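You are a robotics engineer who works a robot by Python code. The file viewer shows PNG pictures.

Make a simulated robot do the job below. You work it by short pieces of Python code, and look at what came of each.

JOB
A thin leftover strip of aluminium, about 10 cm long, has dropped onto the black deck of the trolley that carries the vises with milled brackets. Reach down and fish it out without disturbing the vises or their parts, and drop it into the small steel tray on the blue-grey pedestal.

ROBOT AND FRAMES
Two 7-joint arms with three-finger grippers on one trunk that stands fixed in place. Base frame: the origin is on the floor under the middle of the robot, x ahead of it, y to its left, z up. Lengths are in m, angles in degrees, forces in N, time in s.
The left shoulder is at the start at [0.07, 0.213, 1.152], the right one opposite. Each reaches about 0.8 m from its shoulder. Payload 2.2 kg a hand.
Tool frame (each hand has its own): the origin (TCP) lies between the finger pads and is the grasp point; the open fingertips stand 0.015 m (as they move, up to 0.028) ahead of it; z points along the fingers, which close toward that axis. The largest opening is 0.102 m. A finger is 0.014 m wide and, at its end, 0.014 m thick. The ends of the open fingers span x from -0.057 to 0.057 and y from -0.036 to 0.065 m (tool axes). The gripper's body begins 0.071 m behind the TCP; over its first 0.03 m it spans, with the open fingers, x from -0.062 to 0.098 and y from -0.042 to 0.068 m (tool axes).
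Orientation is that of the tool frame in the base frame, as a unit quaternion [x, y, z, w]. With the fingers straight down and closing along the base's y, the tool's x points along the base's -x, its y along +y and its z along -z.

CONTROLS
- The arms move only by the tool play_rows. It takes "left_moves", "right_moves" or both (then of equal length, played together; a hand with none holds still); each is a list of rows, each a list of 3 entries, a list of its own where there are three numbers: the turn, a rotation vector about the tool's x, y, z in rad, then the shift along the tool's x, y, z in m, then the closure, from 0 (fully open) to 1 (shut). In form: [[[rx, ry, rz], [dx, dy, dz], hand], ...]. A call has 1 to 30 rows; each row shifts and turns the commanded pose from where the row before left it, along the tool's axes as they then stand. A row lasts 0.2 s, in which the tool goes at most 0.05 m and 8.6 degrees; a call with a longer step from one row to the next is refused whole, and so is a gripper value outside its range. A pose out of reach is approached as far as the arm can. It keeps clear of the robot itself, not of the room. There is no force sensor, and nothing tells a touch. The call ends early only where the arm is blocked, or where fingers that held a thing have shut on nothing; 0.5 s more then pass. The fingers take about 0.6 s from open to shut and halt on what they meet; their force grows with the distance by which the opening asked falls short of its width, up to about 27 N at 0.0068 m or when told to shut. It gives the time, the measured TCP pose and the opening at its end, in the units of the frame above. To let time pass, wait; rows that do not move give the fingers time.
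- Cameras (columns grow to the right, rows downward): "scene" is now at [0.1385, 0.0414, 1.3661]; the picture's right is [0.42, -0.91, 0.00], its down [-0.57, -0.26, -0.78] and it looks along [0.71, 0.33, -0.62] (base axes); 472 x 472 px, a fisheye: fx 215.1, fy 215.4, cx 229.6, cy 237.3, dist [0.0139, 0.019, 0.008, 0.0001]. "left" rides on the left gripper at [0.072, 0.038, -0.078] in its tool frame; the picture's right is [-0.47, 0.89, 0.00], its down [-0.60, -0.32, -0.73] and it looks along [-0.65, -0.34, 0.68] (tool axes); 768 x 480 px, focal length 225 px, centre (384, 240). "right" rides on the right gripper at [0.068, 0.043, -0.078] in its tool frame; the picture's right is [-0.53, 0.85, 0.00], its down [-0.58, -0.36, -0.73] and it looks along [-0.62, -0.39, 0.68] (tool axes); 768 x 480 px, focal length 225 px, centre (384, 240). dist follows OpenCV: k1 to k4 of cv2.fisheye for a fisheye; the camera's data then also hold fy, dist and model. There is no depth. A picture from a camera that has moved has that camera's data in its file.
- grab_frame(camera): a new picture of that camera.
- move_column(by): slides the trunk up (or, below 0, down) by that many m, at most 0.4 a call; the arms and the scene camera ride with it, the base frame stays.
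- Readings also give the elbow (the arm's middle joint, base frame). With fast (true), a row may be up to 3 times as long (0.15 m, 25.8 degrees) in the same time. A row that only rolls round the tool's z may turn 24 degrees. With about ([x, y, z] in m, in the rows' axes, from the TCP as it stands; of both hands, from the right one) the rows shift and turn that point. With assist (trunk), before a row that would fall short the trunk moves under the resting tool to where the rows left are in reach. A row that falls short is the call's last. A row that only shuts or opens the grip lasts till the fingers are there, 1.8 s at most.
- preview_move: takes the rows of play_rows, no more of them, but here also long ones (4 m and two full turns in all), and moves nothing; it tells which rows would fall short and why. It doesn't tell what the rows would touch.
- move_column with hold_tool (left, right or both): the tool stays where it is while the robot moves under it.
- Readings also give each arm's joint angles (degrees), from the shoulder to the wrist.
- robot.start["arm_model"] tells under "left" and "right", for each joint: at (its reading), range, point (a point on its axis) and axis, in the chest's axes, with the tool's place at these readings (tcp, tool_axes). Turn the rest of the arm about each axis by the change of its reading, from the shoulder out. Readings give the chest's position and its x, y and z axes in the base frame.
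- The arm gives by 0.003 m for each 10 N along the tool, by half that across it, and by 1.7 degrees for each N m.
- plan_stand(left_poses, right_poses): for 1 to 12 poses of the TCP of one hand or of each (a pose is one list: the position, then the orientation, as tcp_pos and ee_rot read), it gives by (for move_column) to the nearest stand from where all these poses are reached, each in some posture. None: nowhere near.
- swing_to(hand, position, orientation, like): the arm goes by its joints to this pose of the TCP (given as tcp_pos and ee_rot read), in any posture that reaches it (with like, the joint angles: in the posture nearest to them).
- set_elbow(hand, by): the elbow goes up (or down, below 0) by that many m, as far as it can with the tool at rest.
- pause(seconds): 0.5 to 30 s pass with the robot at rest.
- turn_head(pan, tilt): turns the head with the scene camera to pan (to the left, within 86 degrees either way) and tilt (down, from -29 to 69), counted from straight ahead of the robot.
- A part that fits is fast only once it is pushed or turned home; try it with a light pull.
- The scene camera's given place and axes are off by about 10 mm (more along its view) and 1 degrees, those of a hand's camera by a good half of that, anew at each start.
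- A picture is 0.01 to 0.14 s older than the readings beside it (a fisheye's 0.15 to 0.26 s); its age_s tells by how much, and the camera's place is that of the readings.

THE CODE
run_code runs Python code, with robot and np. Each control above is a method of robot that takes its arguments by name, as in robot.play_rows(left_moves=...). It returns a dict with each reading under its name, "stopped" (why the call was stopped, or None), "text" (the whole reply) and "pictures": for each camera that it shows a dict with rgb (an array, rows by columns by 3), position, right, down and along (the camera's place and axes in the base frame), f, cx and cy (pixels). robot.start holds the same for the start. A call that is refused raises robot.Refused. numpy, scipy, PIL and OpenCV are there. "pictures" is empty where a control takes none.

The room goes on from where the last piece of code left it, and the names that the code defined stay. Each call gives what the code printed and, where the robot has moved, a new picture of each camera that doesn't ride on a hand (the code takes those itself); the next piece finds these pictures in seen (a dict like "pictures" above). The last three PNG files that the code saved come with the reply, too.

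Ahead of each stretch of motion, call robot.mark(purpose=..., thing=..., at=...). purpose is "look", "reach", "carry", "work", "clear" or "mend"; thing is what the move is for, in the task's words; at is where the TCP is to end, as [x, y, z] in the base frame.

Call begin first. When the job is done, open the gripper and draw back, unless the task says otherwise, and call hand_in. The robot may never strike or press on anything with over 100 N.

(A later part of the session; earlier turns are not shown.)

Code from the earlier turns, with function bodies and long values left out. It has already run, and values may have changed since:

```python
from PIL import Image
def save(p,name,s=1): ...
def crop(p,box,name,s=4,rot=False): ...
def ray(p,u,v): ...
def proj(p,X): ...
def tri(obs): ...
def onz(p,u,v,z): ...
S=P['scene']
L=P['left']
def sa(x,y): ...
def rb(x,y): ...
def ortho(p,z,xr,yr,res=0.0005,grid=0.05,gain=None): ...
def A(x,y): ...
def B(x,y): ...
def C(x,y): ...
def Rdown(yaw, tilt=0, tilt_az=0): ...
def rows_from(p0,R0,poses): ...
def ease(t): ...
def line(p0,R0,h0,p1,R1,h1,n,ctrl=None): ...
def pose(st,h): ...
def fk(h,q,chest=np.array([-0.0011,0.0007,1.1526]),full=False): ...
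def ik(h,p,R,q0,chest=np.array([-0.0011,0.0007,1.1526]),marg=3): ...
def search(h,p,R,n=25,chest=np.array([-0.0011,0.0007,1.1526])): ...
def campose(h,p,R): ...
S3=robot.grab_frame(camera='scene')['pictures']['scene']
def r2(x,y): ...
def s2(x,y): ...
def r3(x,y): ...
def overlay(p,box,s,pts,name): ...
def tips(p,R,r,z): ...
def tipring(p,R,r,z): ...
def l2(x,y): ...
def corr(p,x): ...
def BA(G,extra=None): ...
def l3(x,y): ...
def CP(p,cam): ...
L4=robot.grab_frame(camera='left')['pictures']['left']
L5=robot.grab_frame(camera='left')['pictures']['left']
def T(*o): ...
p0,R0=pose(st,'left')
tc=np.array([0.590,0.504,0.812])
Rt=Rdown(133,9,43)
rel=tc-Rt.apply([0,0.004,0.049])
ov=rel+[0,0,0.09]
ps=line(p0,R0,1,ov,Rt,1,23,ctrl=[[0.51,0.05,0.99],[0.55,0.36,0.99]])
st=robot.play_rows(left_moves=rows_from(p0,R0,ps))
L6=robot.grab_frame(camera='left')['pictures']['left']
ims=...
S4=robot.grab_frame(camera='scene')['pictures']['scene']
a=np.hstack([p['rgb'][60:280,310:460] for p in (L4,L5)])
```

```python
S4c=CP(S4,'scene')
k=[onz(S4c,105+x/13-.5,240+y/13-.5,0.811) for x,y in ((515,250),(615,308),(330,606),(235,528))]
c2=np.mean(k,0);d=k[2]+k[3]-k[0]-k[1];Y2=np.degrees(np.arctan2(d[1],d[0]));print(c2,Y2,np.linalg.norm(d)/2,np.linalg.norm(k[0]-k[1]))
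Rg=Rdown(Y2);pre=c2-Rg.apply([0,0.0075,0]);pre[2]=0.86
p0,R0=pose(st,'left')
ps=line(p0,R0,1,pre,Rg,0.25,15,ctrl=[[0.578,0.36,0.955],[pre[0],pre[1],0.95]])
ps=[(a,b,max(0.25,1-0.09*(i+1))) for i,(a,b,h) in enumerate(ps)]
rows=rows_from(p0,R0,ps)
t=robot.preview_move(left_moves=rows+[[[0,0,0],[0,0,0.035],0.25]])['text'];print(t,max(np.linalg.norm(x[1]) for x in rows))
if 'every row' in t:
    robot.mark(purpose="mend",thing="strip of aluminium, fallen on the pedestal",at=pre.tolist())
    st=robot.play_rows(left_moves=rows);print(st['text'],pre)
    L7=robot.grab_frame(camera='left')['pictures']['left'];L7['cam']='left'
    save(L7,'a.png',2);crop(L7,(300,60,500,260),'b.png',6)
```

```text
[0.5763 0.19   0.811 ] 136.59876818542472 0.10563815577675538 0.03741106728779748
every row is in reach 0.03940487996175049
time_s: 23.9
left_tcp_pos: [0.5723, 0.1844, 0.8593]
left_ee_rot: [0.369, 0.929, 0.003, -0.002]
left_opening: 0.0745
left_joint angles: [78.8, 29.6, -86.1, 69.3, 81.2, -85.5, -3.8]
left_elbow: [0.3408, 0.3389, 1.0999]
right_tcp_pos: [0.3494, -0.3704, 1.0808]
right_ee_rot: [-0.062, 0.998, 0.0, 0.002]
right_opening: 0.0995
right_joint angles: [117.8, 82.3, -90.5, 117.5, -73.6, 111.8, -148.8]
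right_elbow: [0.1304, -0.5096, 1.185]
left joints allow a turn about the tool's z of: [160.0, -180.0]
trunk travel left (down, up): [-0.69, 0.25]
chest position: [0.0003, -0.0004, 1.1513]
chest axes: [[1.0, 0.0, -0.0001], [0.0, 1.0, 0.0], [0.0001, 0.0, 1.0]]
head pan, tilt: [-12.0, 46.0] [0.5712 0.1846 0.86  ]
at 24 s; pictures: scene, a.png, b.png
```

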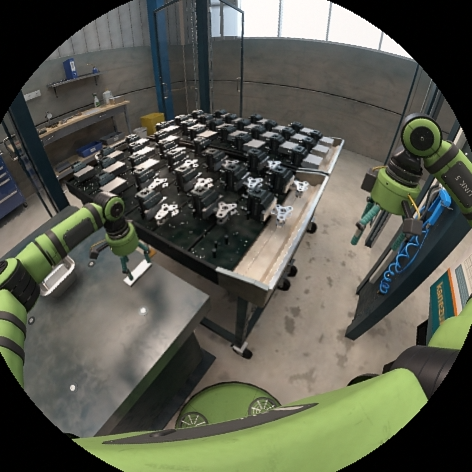

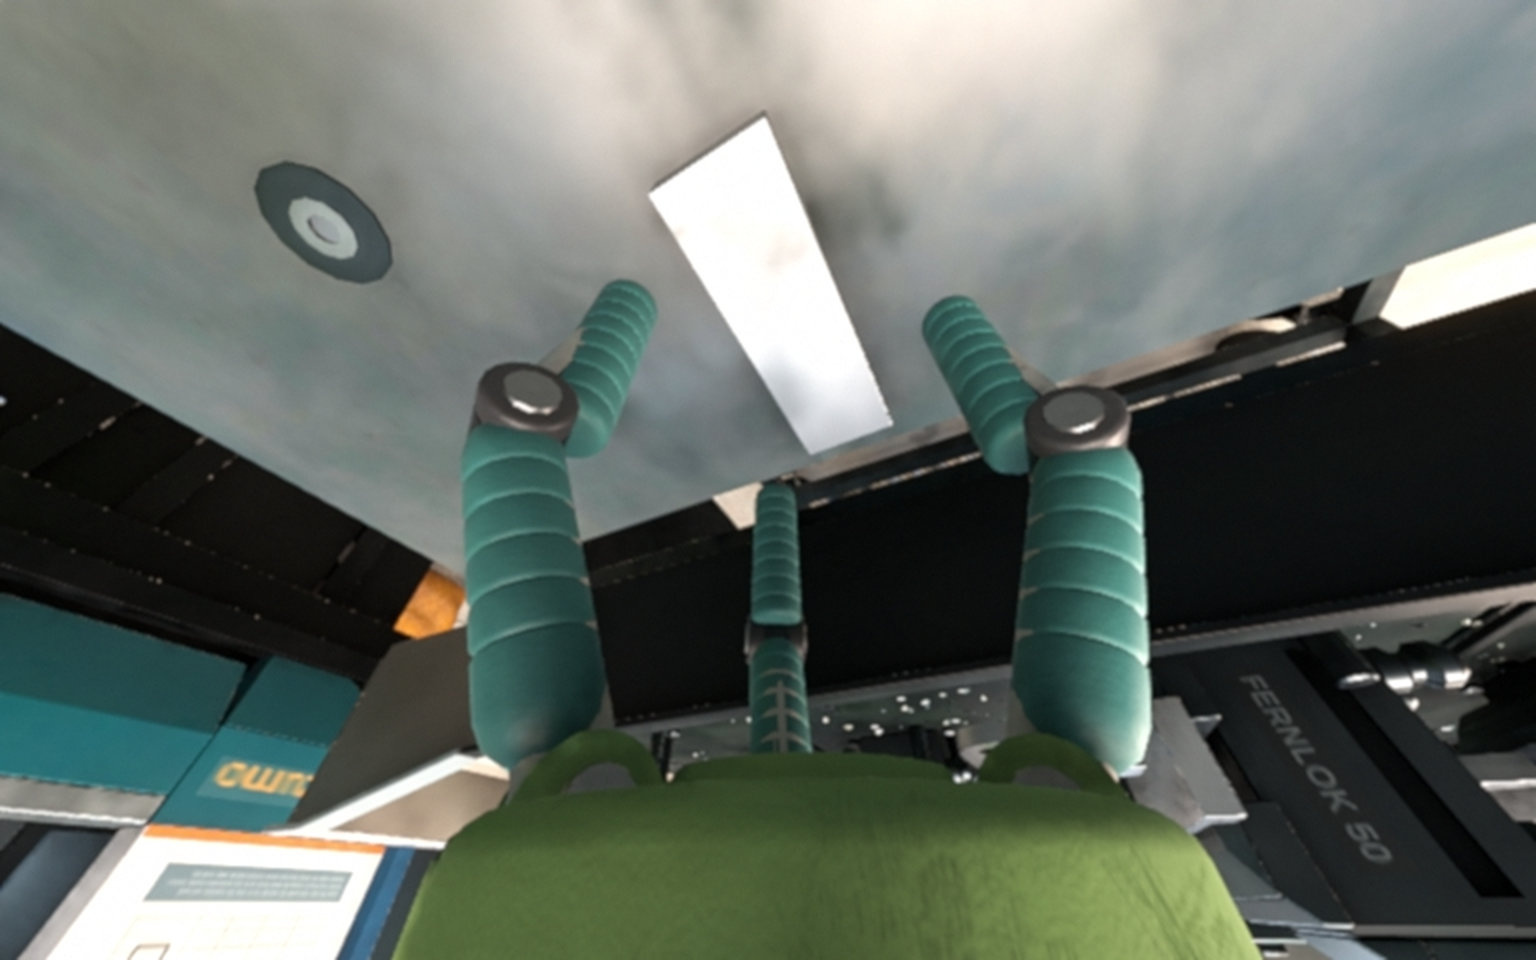

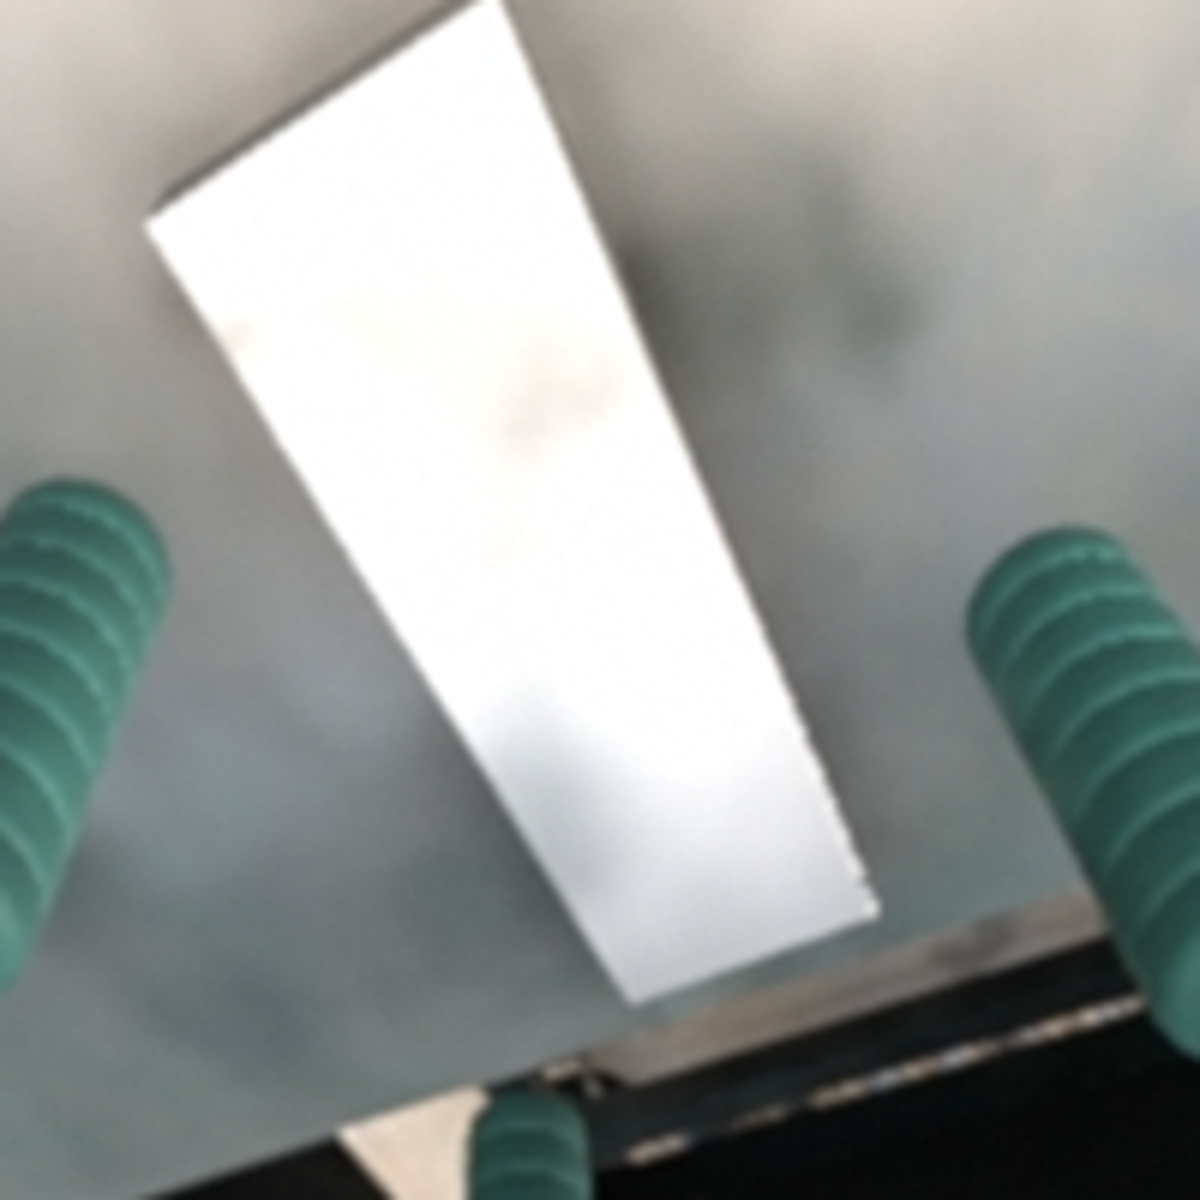

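```python
L7c=CP(L7,'left')
uv=[(300+143/6-.5,60+225/6-.5),(300+495/6-.5,60-12/6-.5),(300+882/6-.5,60+915/6-.5),(300+634/6-.5,60+1006/6-.5)]
p7,R7=pose(st,'left')
for z in (0.805,0.808,0.811,0.814):
    k=[onz(L7c,u,v,z) for u,v in uv];d=k[0]+k[1]-k[2]-k[3]
    print(z,np.mean(k,0),np.degrees(np.arctan2(d[1],d[0])).round(1),np.linalg.norm(d)/2,np.linalg.norm(k[0]-k[1]),np.linalg.norm(k[2]-k[3]),R7.inv().apply(np.mean(k,0)-p7))
print('screw',T((S,581/2.5-.5,802/2.5-.5),(L,572/2-.5,274/2-.5),(L6,489/2-.5,609/2-.5),(S4,105+505/13-.5,240+920/13-.5),(L7,323/2-.5,225/2-.5)))
print('screw',T((L6,489/2-.5,609/2-.5),(L7,323/2-.5,225/2-.5)))
for (u,v),(x,y) in zip(uv,((330,606),(235,528),(515,250),(615,308))):print(T((L7,u,v),(S4,105+x/13-.5,240+y/13-.5)))
print(L7['position'],campose('left',p7,R7)['position'])
overlay(L7c,(280,110,530,280),5,tipring(p7,R7,0.0443,0.021),'a.png')
```

```text
0.805 [0.5767 0.1858 0.805 ] 136.8 0.10657638054065158 0.03517822900503977 0.03513529103386496 [-0.0026  0.0038  0.0543]
0.808 [0.576  0.1873 0.808 ] 136.8 0.10423335953115423 0.034404855681442165 0.03436286167710187 [-0.0011  0.0044  0.0513]
0.811 [0.5753 0.1887 0.811 ] 136.8 0.10189033852165684 0.033631482357844696 0.033590432320338856 [0.0005 0.005  0.0483]
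0.814 [0.5747 0.1902 0.814 ] 136.8 0.09954731751215952 0.0328581090342472 0.03281800296357581 [0.002  0.0057 0.0453]
screw (array([0.4373, 0.1703, 0.8014]), [0.0014, 0.0015, 0.0019, 0.0018, 0.0014])
screw (array([0.4353, 0.1679, 0.7981]), [0.0009, 0.0009])
(array([0.5258, 0.212 , 0.8102]), [0.0012, 0.0012])
(array([0.5489, 0.2372, 0.8156]), [0.001, 0.001])
(array([0.6238, 0.167 , 0.8132]), [0.001, 0.001])
(array([0.6022, 0.1402, 0.81  ]), [0.0007, 0.0007])
[0.5461 0.2596 0.9382] [0.5451 0.2611 0.9385]
at 24 s; pictures: a.png
```

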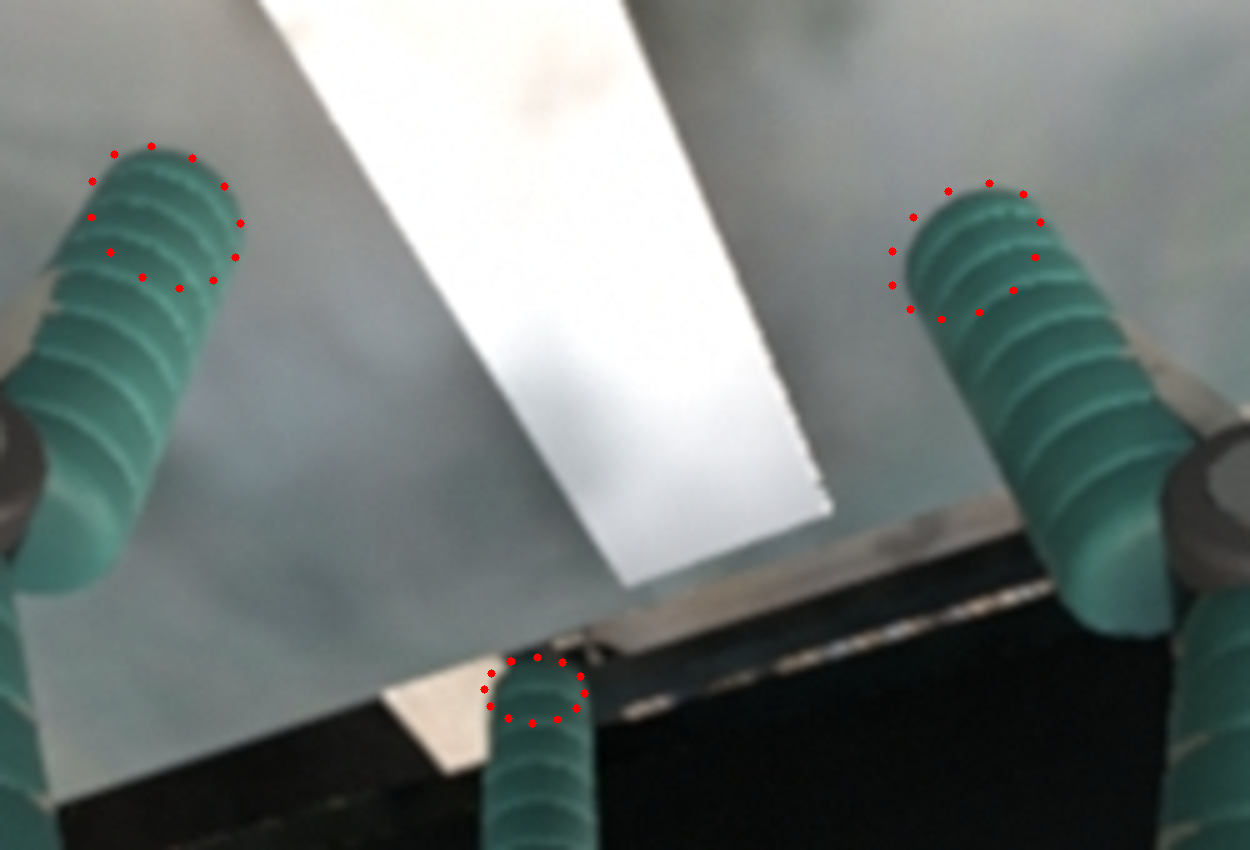

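```python
goal=p7+R7.apply([0,-0.004,0]);goal[2]=0.8252
Rg=Rdown(136.8)
ps=line(p7,R7,0.25,goal,Rg,0.36,6,ctrl=[[goal[0],goal[1],0.842]])
rows=rows_from(p7,R7,ps)+[[[0,0,0],[0,0,0],h] for h in (0.46,1.0)]
robot.mark(purpose="mend",thing="strip of aluminium, fallen on the pedestal",at=goal.tolist())
st=robot.play_rows(left_moves=rows);print(st['stopped'],st['text'],goal)
L8=robot.grab_frame(camera='left')['pictures']['left'];S5=robot.grab_frame(camera='scene')['pictures']['scene']
crop(L8,(270,50,540,300),'a.png',4.5);crop(S5,(100,235,175,305),'b.png',13)
```

```text
None time_s: 27.2
left_tcp_pos: [0.5694, 0.181, 0.8266]
left_ee_rot: [0.368, 0.93, 0.0, 0.0]
left_opening: 0.0464
left_joint angles: [76.3, 28.9, -88.2, 68.1, 80.7, -81.1, -3.5]
left_elbow: [0.34, 0.3352, 1.0859]
right_tcp_pos: [0.3473, -0.3722, 1.0818]
right_ee_rot: [-0.062, 0.998, 0.001, 0.003]
right_opening: 0.0995
right_joint angles: [117.7, 82.4, -90.6, 117.6, -73.7, 111.6, -148.8]
right_elbow: [0.1304, -0.5096, 1.185]
left joints allow a turn about the tool's z of: [170.0, -180.0]
trunk travel left (down, up): [-0.69, 0.25]
chest position: [-0.0009, -0.0006, 1.153]
chest axes: [[1.0, 0.0, 0.0008], [0.0, 1.0, 0.0002], [-0.0008, -0.0002, 1.0]]
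head pan, tilt: [-12.0, 46.0] [0.5696 0.1815 0.8252]
at 27 s; pictures: scene, a.png, b.png
```

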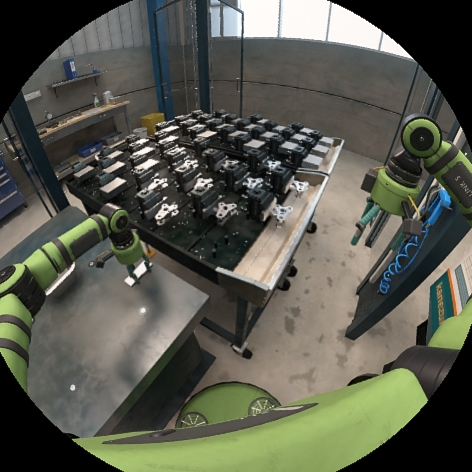

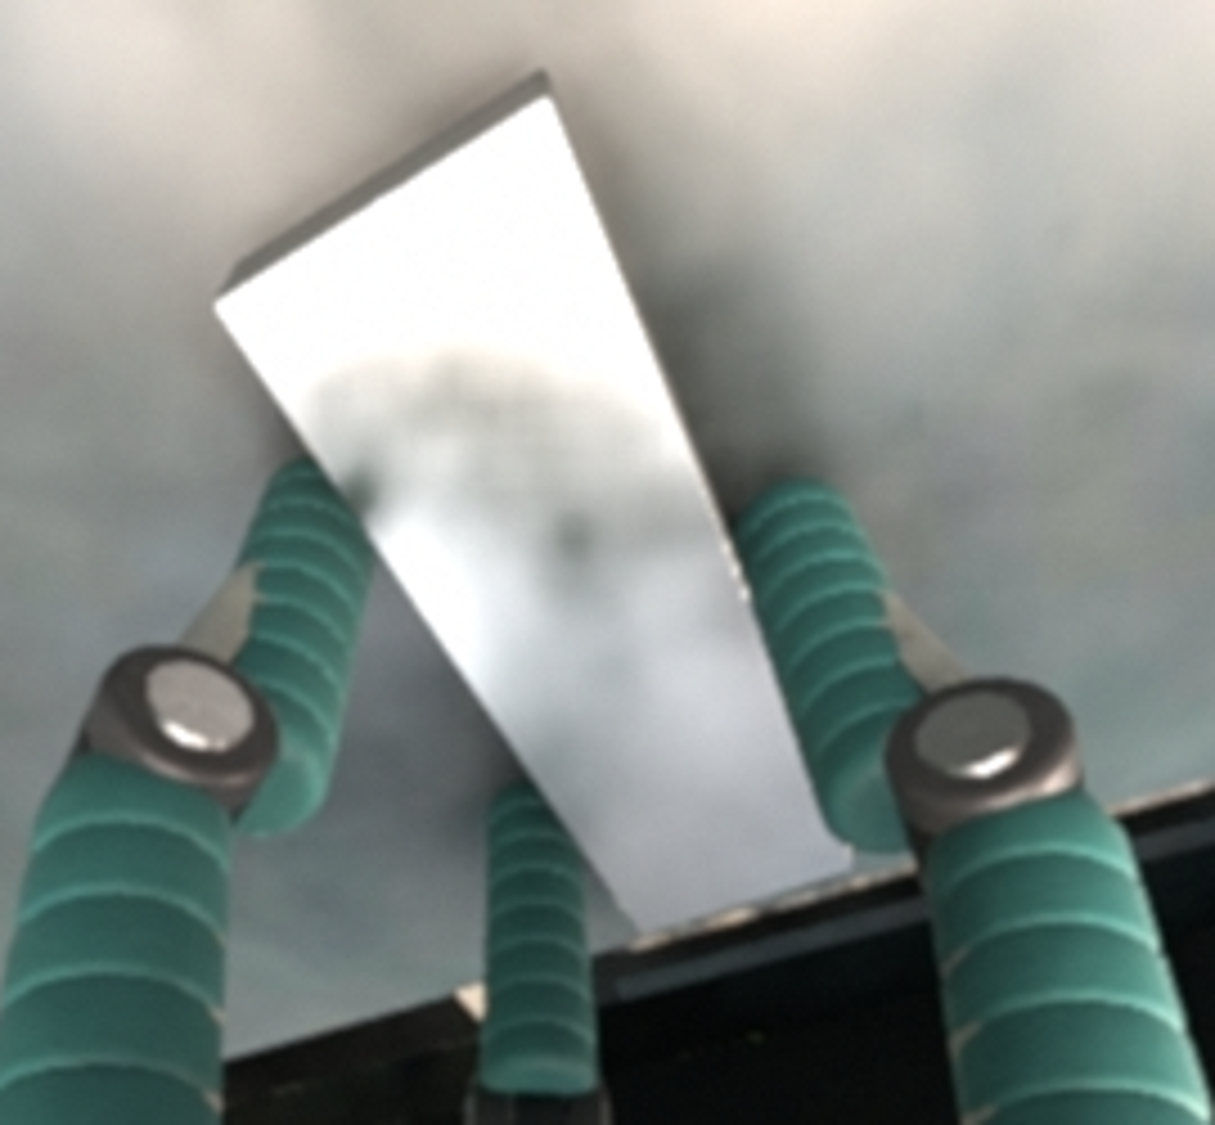

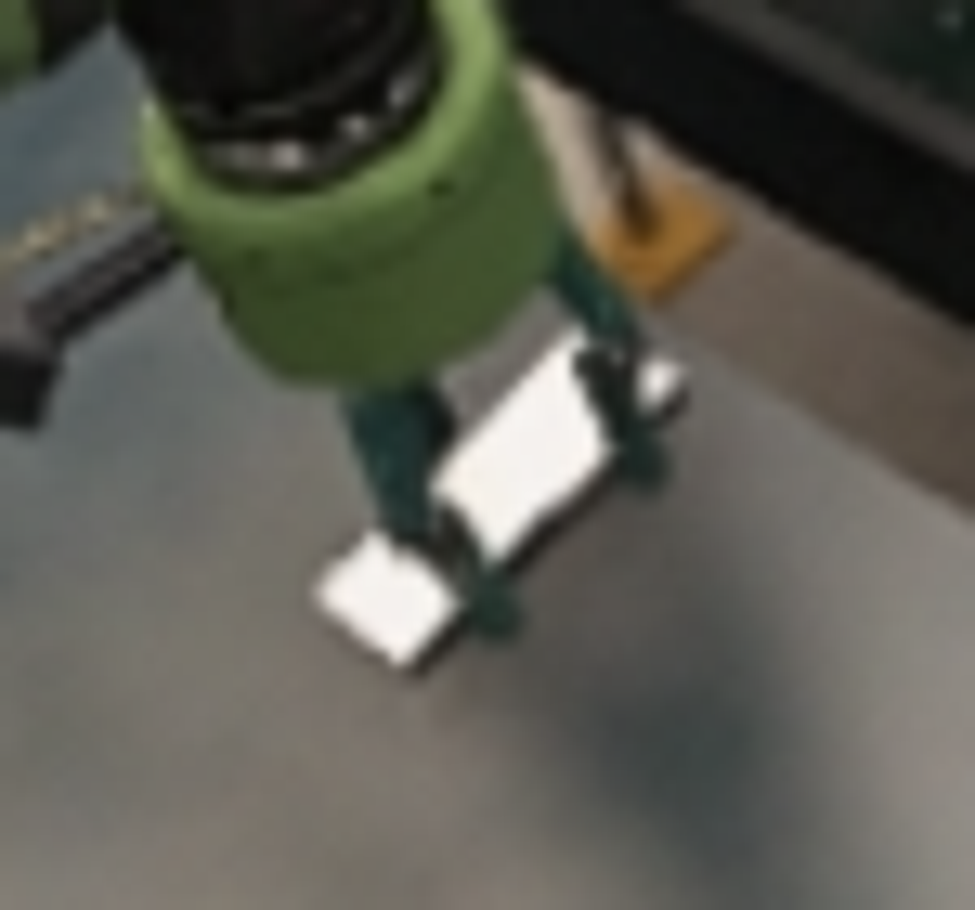

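```python
p0,R0=pose(st,'left')
Rt=Rdown(133,7,43)
tc=np.array([0.591,0.506,0.815])
rel=tc-Rt.apply([0,0.008,0.026]);ov=rel.copy();ov[2]=0.915
ps=line(p0,R0,1,ov,Rt,1,24,ctrl=[[p0[0]-0.002,p0[1]+0.002,0.875],[0.55,0.27,0.955],[ov[0],ov[1]-0.06,0.945]])
for a,b,h in ps[::2]:print(a)
rows=rows_from(p0,R0,ps)
t=robot.preview_move(left_moves=rows_from(p0,R0,ps+line(ov,Rt,1,rel,Rt,1,5)))['text'];print(t,max(np.linalg.norm(x[1]) for x in rows))
if 'every row' in t and all(a[2]>0.912 for a,b,h in ps if a[1]>0.32):
    robot.mark(purpose="carry",thing="strip of aluminium to the steel tray",at=ov.tolist())
    st=robot.play_rows(left_moves=rows);print(st['stopped'],st['text'],ov)
    L9=robot.grab_frame(camera='left')['pictures']['left'];L9['cam']='left'
    save(L9,'a.png',2)
    Image.fromarray(np.hstack([ortho(CP(L9,'left'),z,(0.45,0.72),(0.36,0.63),res=0.0005) for z in (0.866,0.804)])).save('c.png')
```

```text
[0.5694 0.1811 0.8276]
[0.5689 0.1823 0.8352]
[0.5677 0.1883 0.85  ]
[0.5659 0.2037 0.8705]
[0.5644 0.2323 0.8934]
[0.5648 0.2742 0.9139]
[0.5675 0.3256 0.9281]
[0.5722 0.3795 0.934 ]
[0.5772 0.4279 0.9325]
[0.5808 0.4644 0.9266]
[0.5825 0.487  0.9199]
[0.5829 0.4972 0.9156]
every row is in reach 0.02755519496511488
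None time_s: 32.4
left_tcp_pos: [0.5825, 0.4988, 0.9121]
left_ee_rot: [0.397, 0.916, 0.054, 0.024]
left_opening: 0.0464
left_joint angles: [83.9, 48.3, -82.5, 41.4, 81.1, -83.3, -53.6]
left_elbow: [0.2915, 0.4197, 1.1309]
right_tcp_pos: [0.3485, -0.3712, 1.0824]
right_ee_rot: [-0.062, 0.998, 0.0, 0.002]
right_opening: 0.0995
right_joint angles: [117.8, 82.2, -90.4, 117.4, -73.5, 111.9, -148.8]
right_elbow: [0.1303, -0.5076, 1.1814]
left joints allow a turn about the tool's z of: [120.0, -220.0]
trunk travel left (down, up): [-0.69, 0.25]
chest position: [0.0005, 0.0009, 1.1508]
chest axes: [[1.0, 0.0, -0.0001], [0.0, 1.0, -0.0002], [0.0001, 0.0002, 1.0]]
head pan, tilt: [-12.0, 46.0] [0.5829 0.4984 0.915 ]
at 32 s; pictures: scene, a.png, c.png
```

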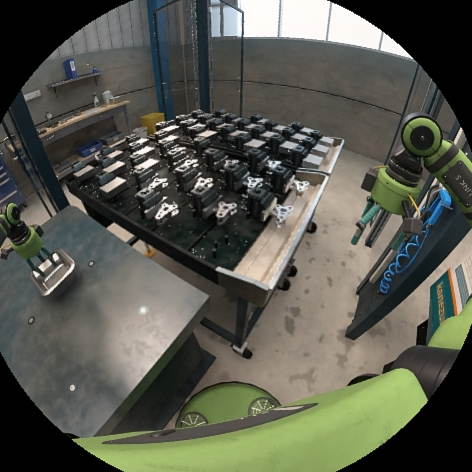

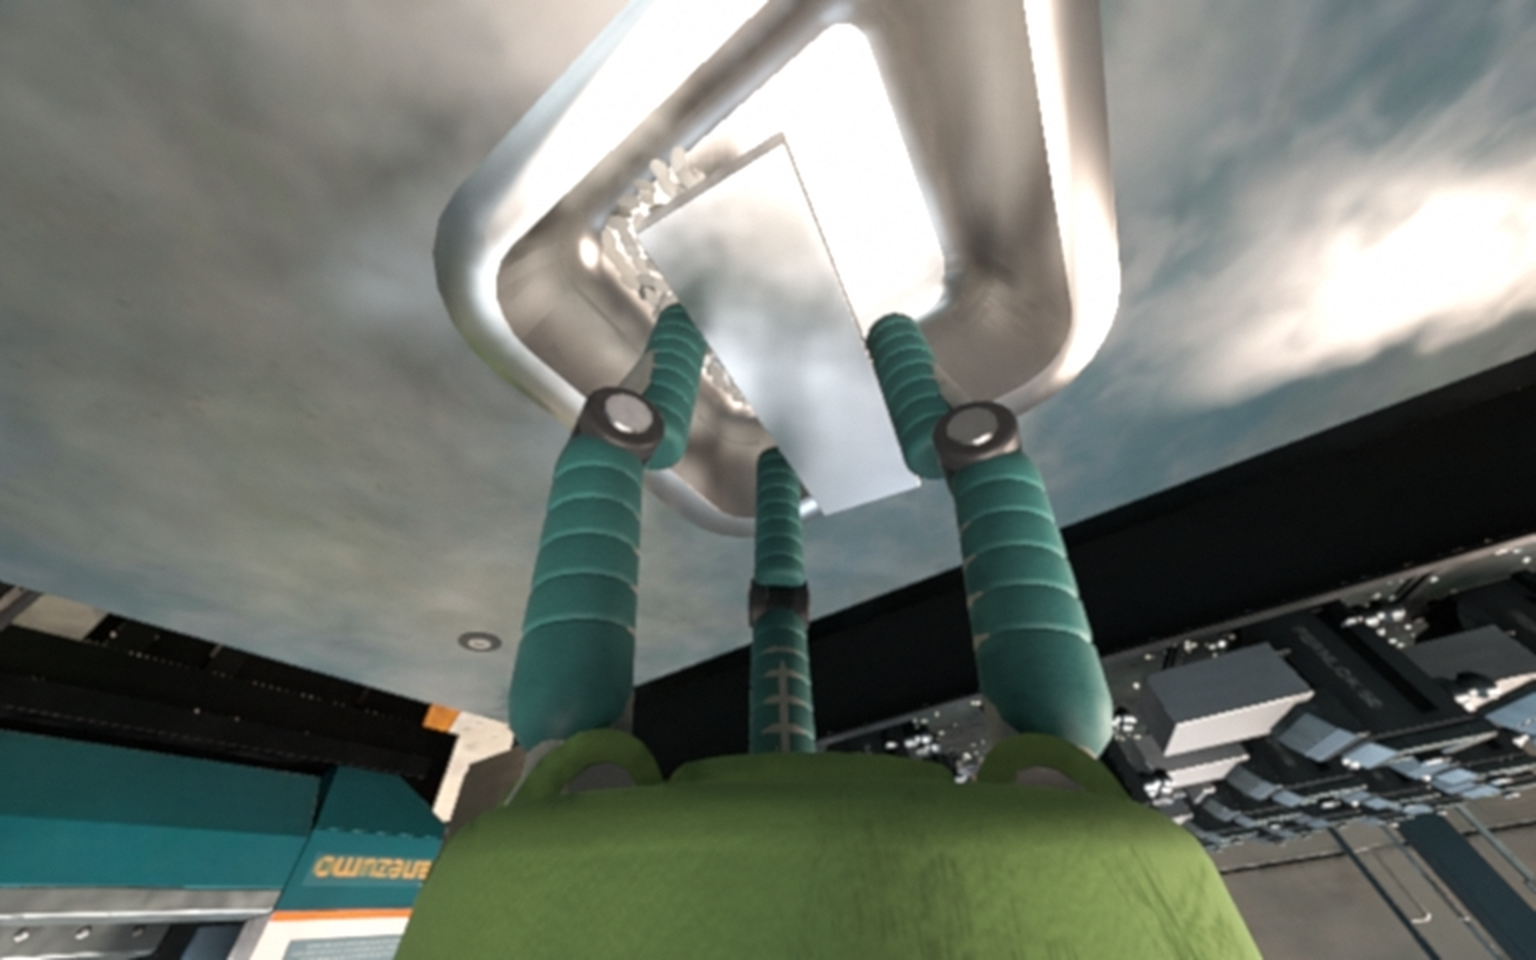

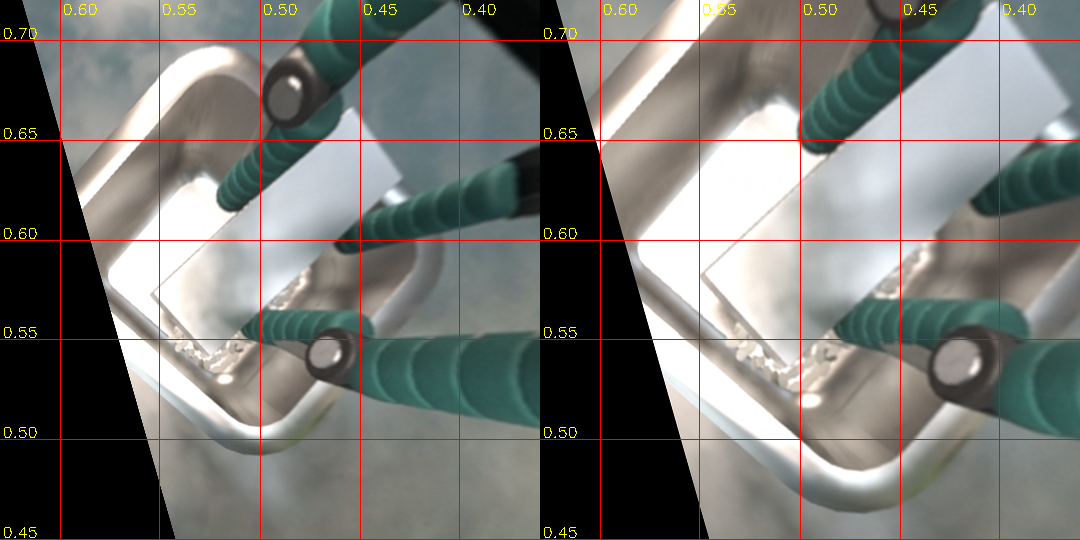

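```python
p0,R0=pose(st,'left')
rel=np.array([0.595,0.508,0.817])-R0.apply([0,0.008,0.026])
robot.mark(purpose="carry",thing="strip of aluminium into the steel tray",at=rel.tolist())
st=robot.play_rows(left_moves=rows_from(p0,R0,line(p0,R0,1,rel,R0,1,7,ctrl=[[rel[0],rel[1],0.88]])));print(st['stopped'],st['left_tcp_pos'],st['left_opening'],rel)
save(robot.grab_frame(camera='left')['pictures']['left'],'a.png',1.5)
if st['stopped'] is None and np.linalg.norm(np.array(st['left_tcp_pos'])-rel)<0.008:
    p0,R0=pose(st,'left');end=np.array([0.545,0.47,1.01])
    robot.mark(purpose="clear",thing="strip of aluminium in the steel tray",at=end.tolist())
    ps=line(p0,R0,0.36,end,R0,0,10,ctrl=[p0+[-0.006,-0.006,0.11]])
    ps=[(a,b,float(np.interp(a[2],[0.90,1.0],[0.36,0]))) for a,b,h in ps]
    st=robot.play_rows(left_moves=[[[0,0,0],[0,0,0],0.36]]+rows_from(p0,R0,ps));print(st['stopped'],st['text'])
    L10=robot.grab_frame(camera='left')['pictures']['left'];crop(L10,(250,20,560,300),'b.png',4)
    S6=robot.grab_frame(camera='scene')['pictures']['scene']
    a=np.vstack([p['rgb'][100:320,10:350] for p in (S3,S6)]);Image.fromarray(a).resize((1020,1320),Image.BICUBIC).save('c.png')
```

```text
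None [0.5881, 0.5007, 0.8413] 0.0464 [0.5869 0.5005 0.8419]
None time_s: 37.1
left_tcp_pos: [0.5424, 0.4714, 1.012]
left_ee_rot: [0.397, 0.916, 0.056, 0.024]
left_opening: 0.0987
left_joint angles: [93.8, 58.9, -81.3, 65.9, 81.5, -97.1, -40.9]
left_elbow: [0.2508, 0.4581, 1.1653]
right_tcp_pos: [0.3484, -0.3713, 1.0824]
right_ee_rot: [-0.062, 0.998, 0.0, 0.002]
right_opening: 0.0995
right_joint angles: [117.8, 82.3, -90.5, 117.5, -73.6, 111.8, -148.8]
right_elbow: [0.13, -0.5097, 1.182]
left joints allow a turn about the tool's z of: [130.0, -210.0]
trunk travel left (down, up): [-0.69, 0.25]
chest position: [0.0004, 0.0008, 1.1522]
chest axes: [[1.0, 0.0, 0.0], [0.0, 1.0, 0.0], [0.0, 0.0, 1.0]]
head pan, tilt: [-12.0, 46.0]
at 37 s; pictures: scene, a.png, b.png, c.png
```

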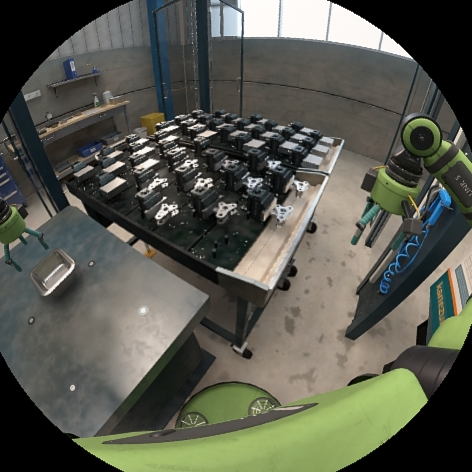

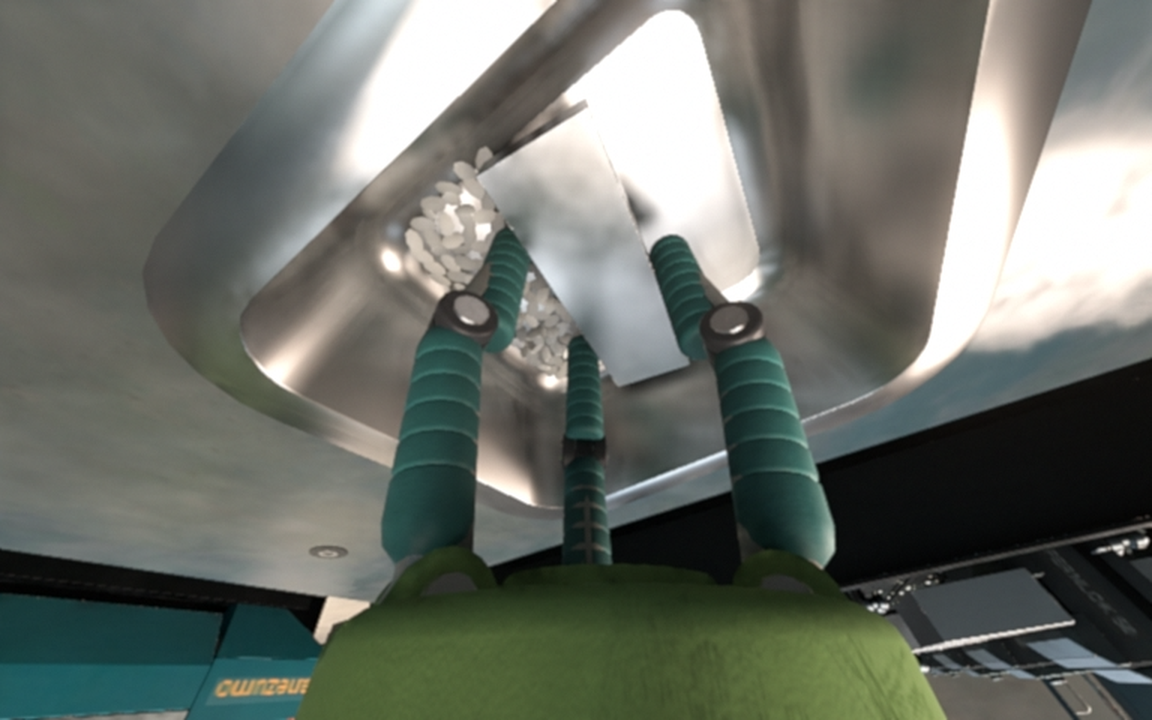

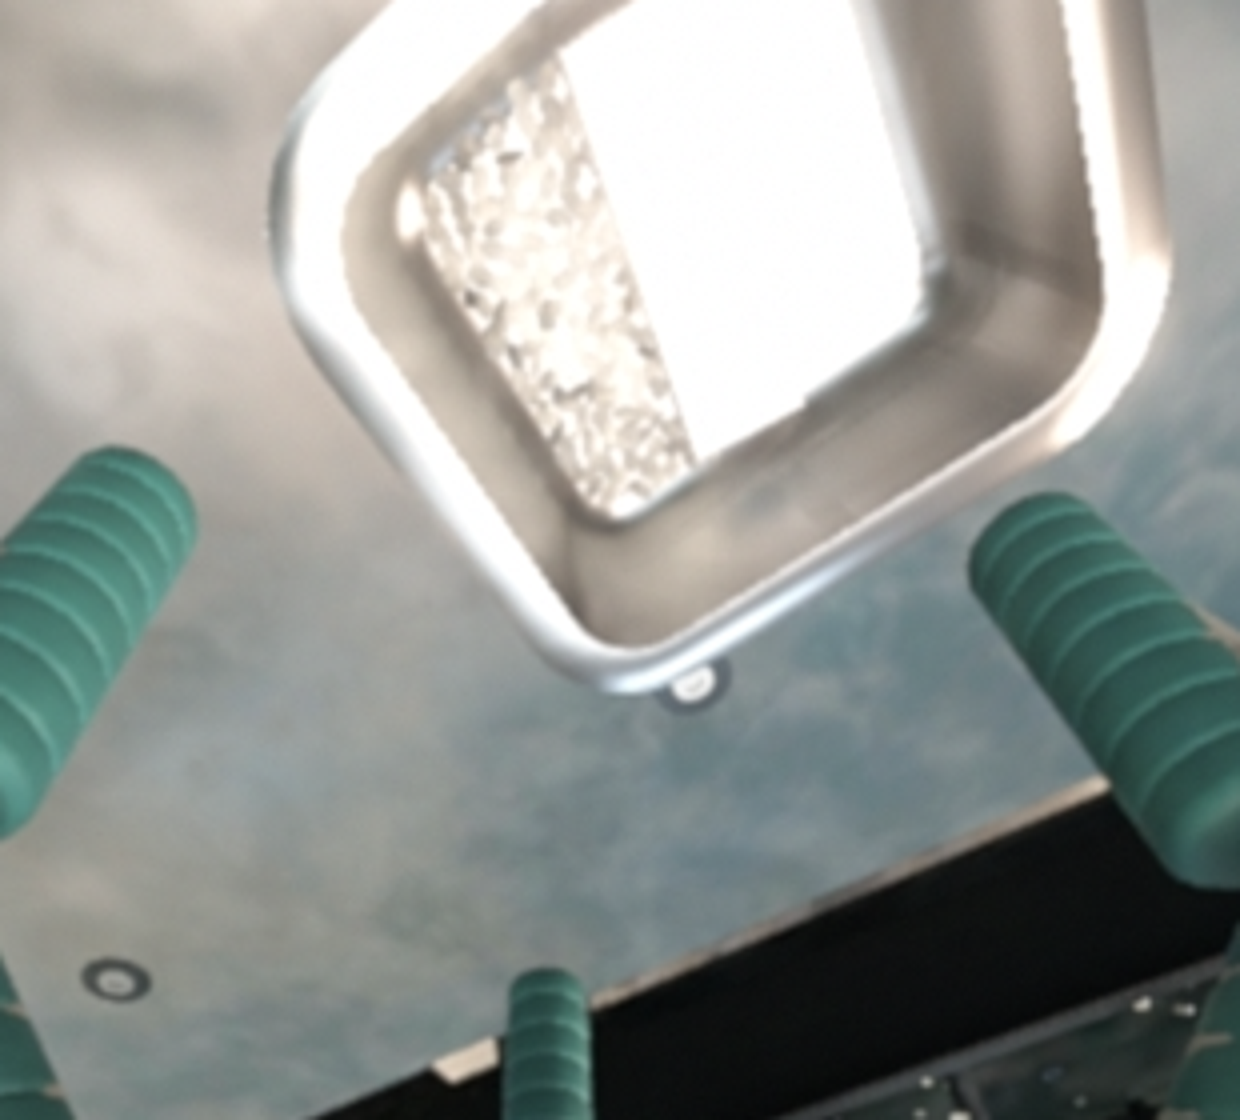

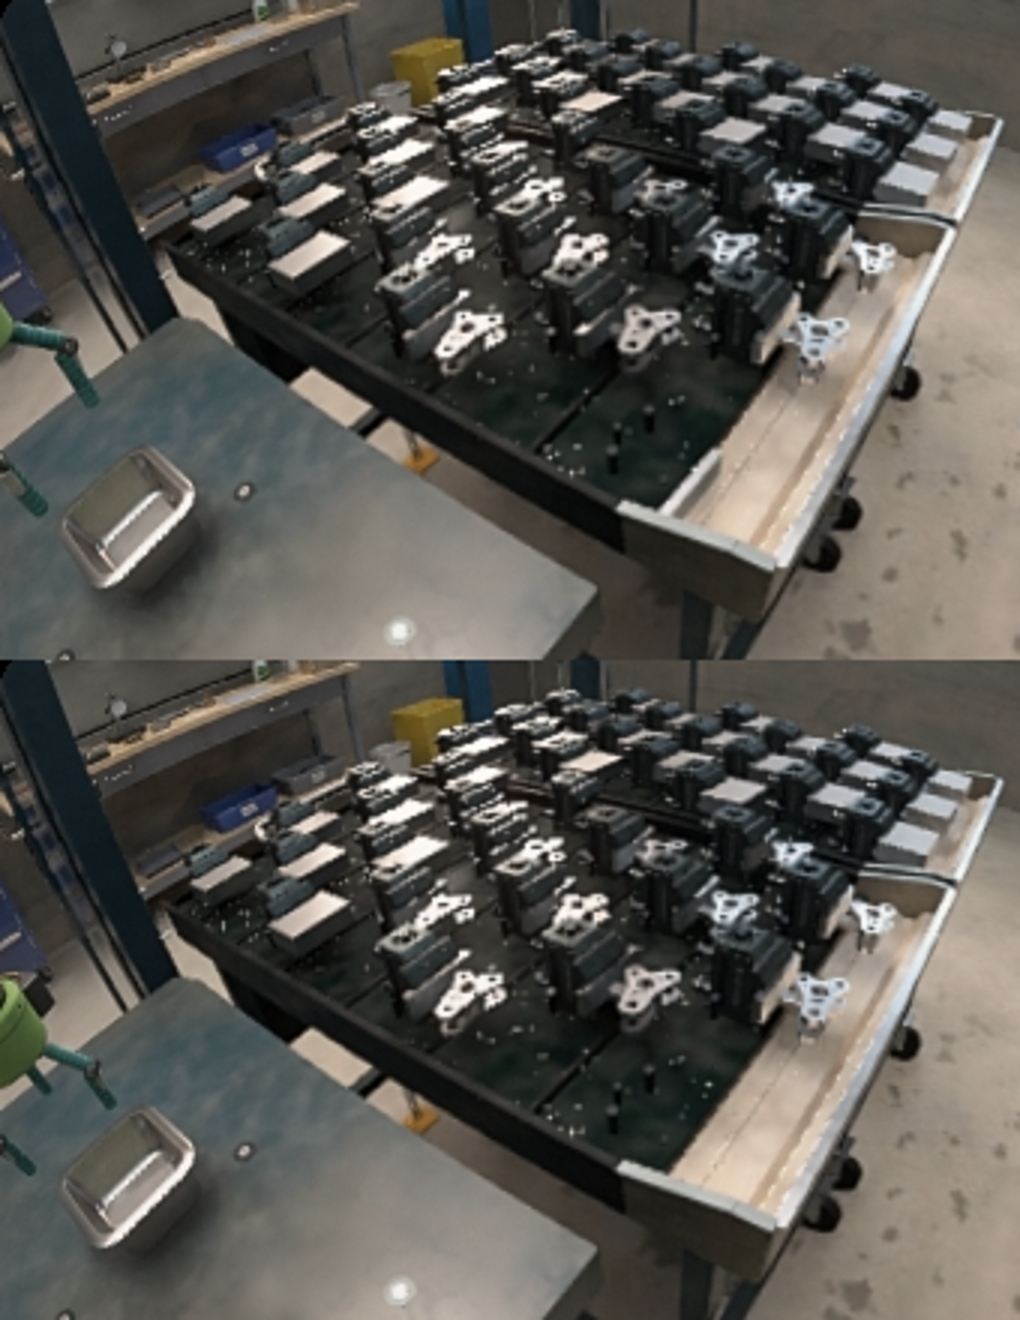

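Request:
hand_in()

```text
Handed in.
```

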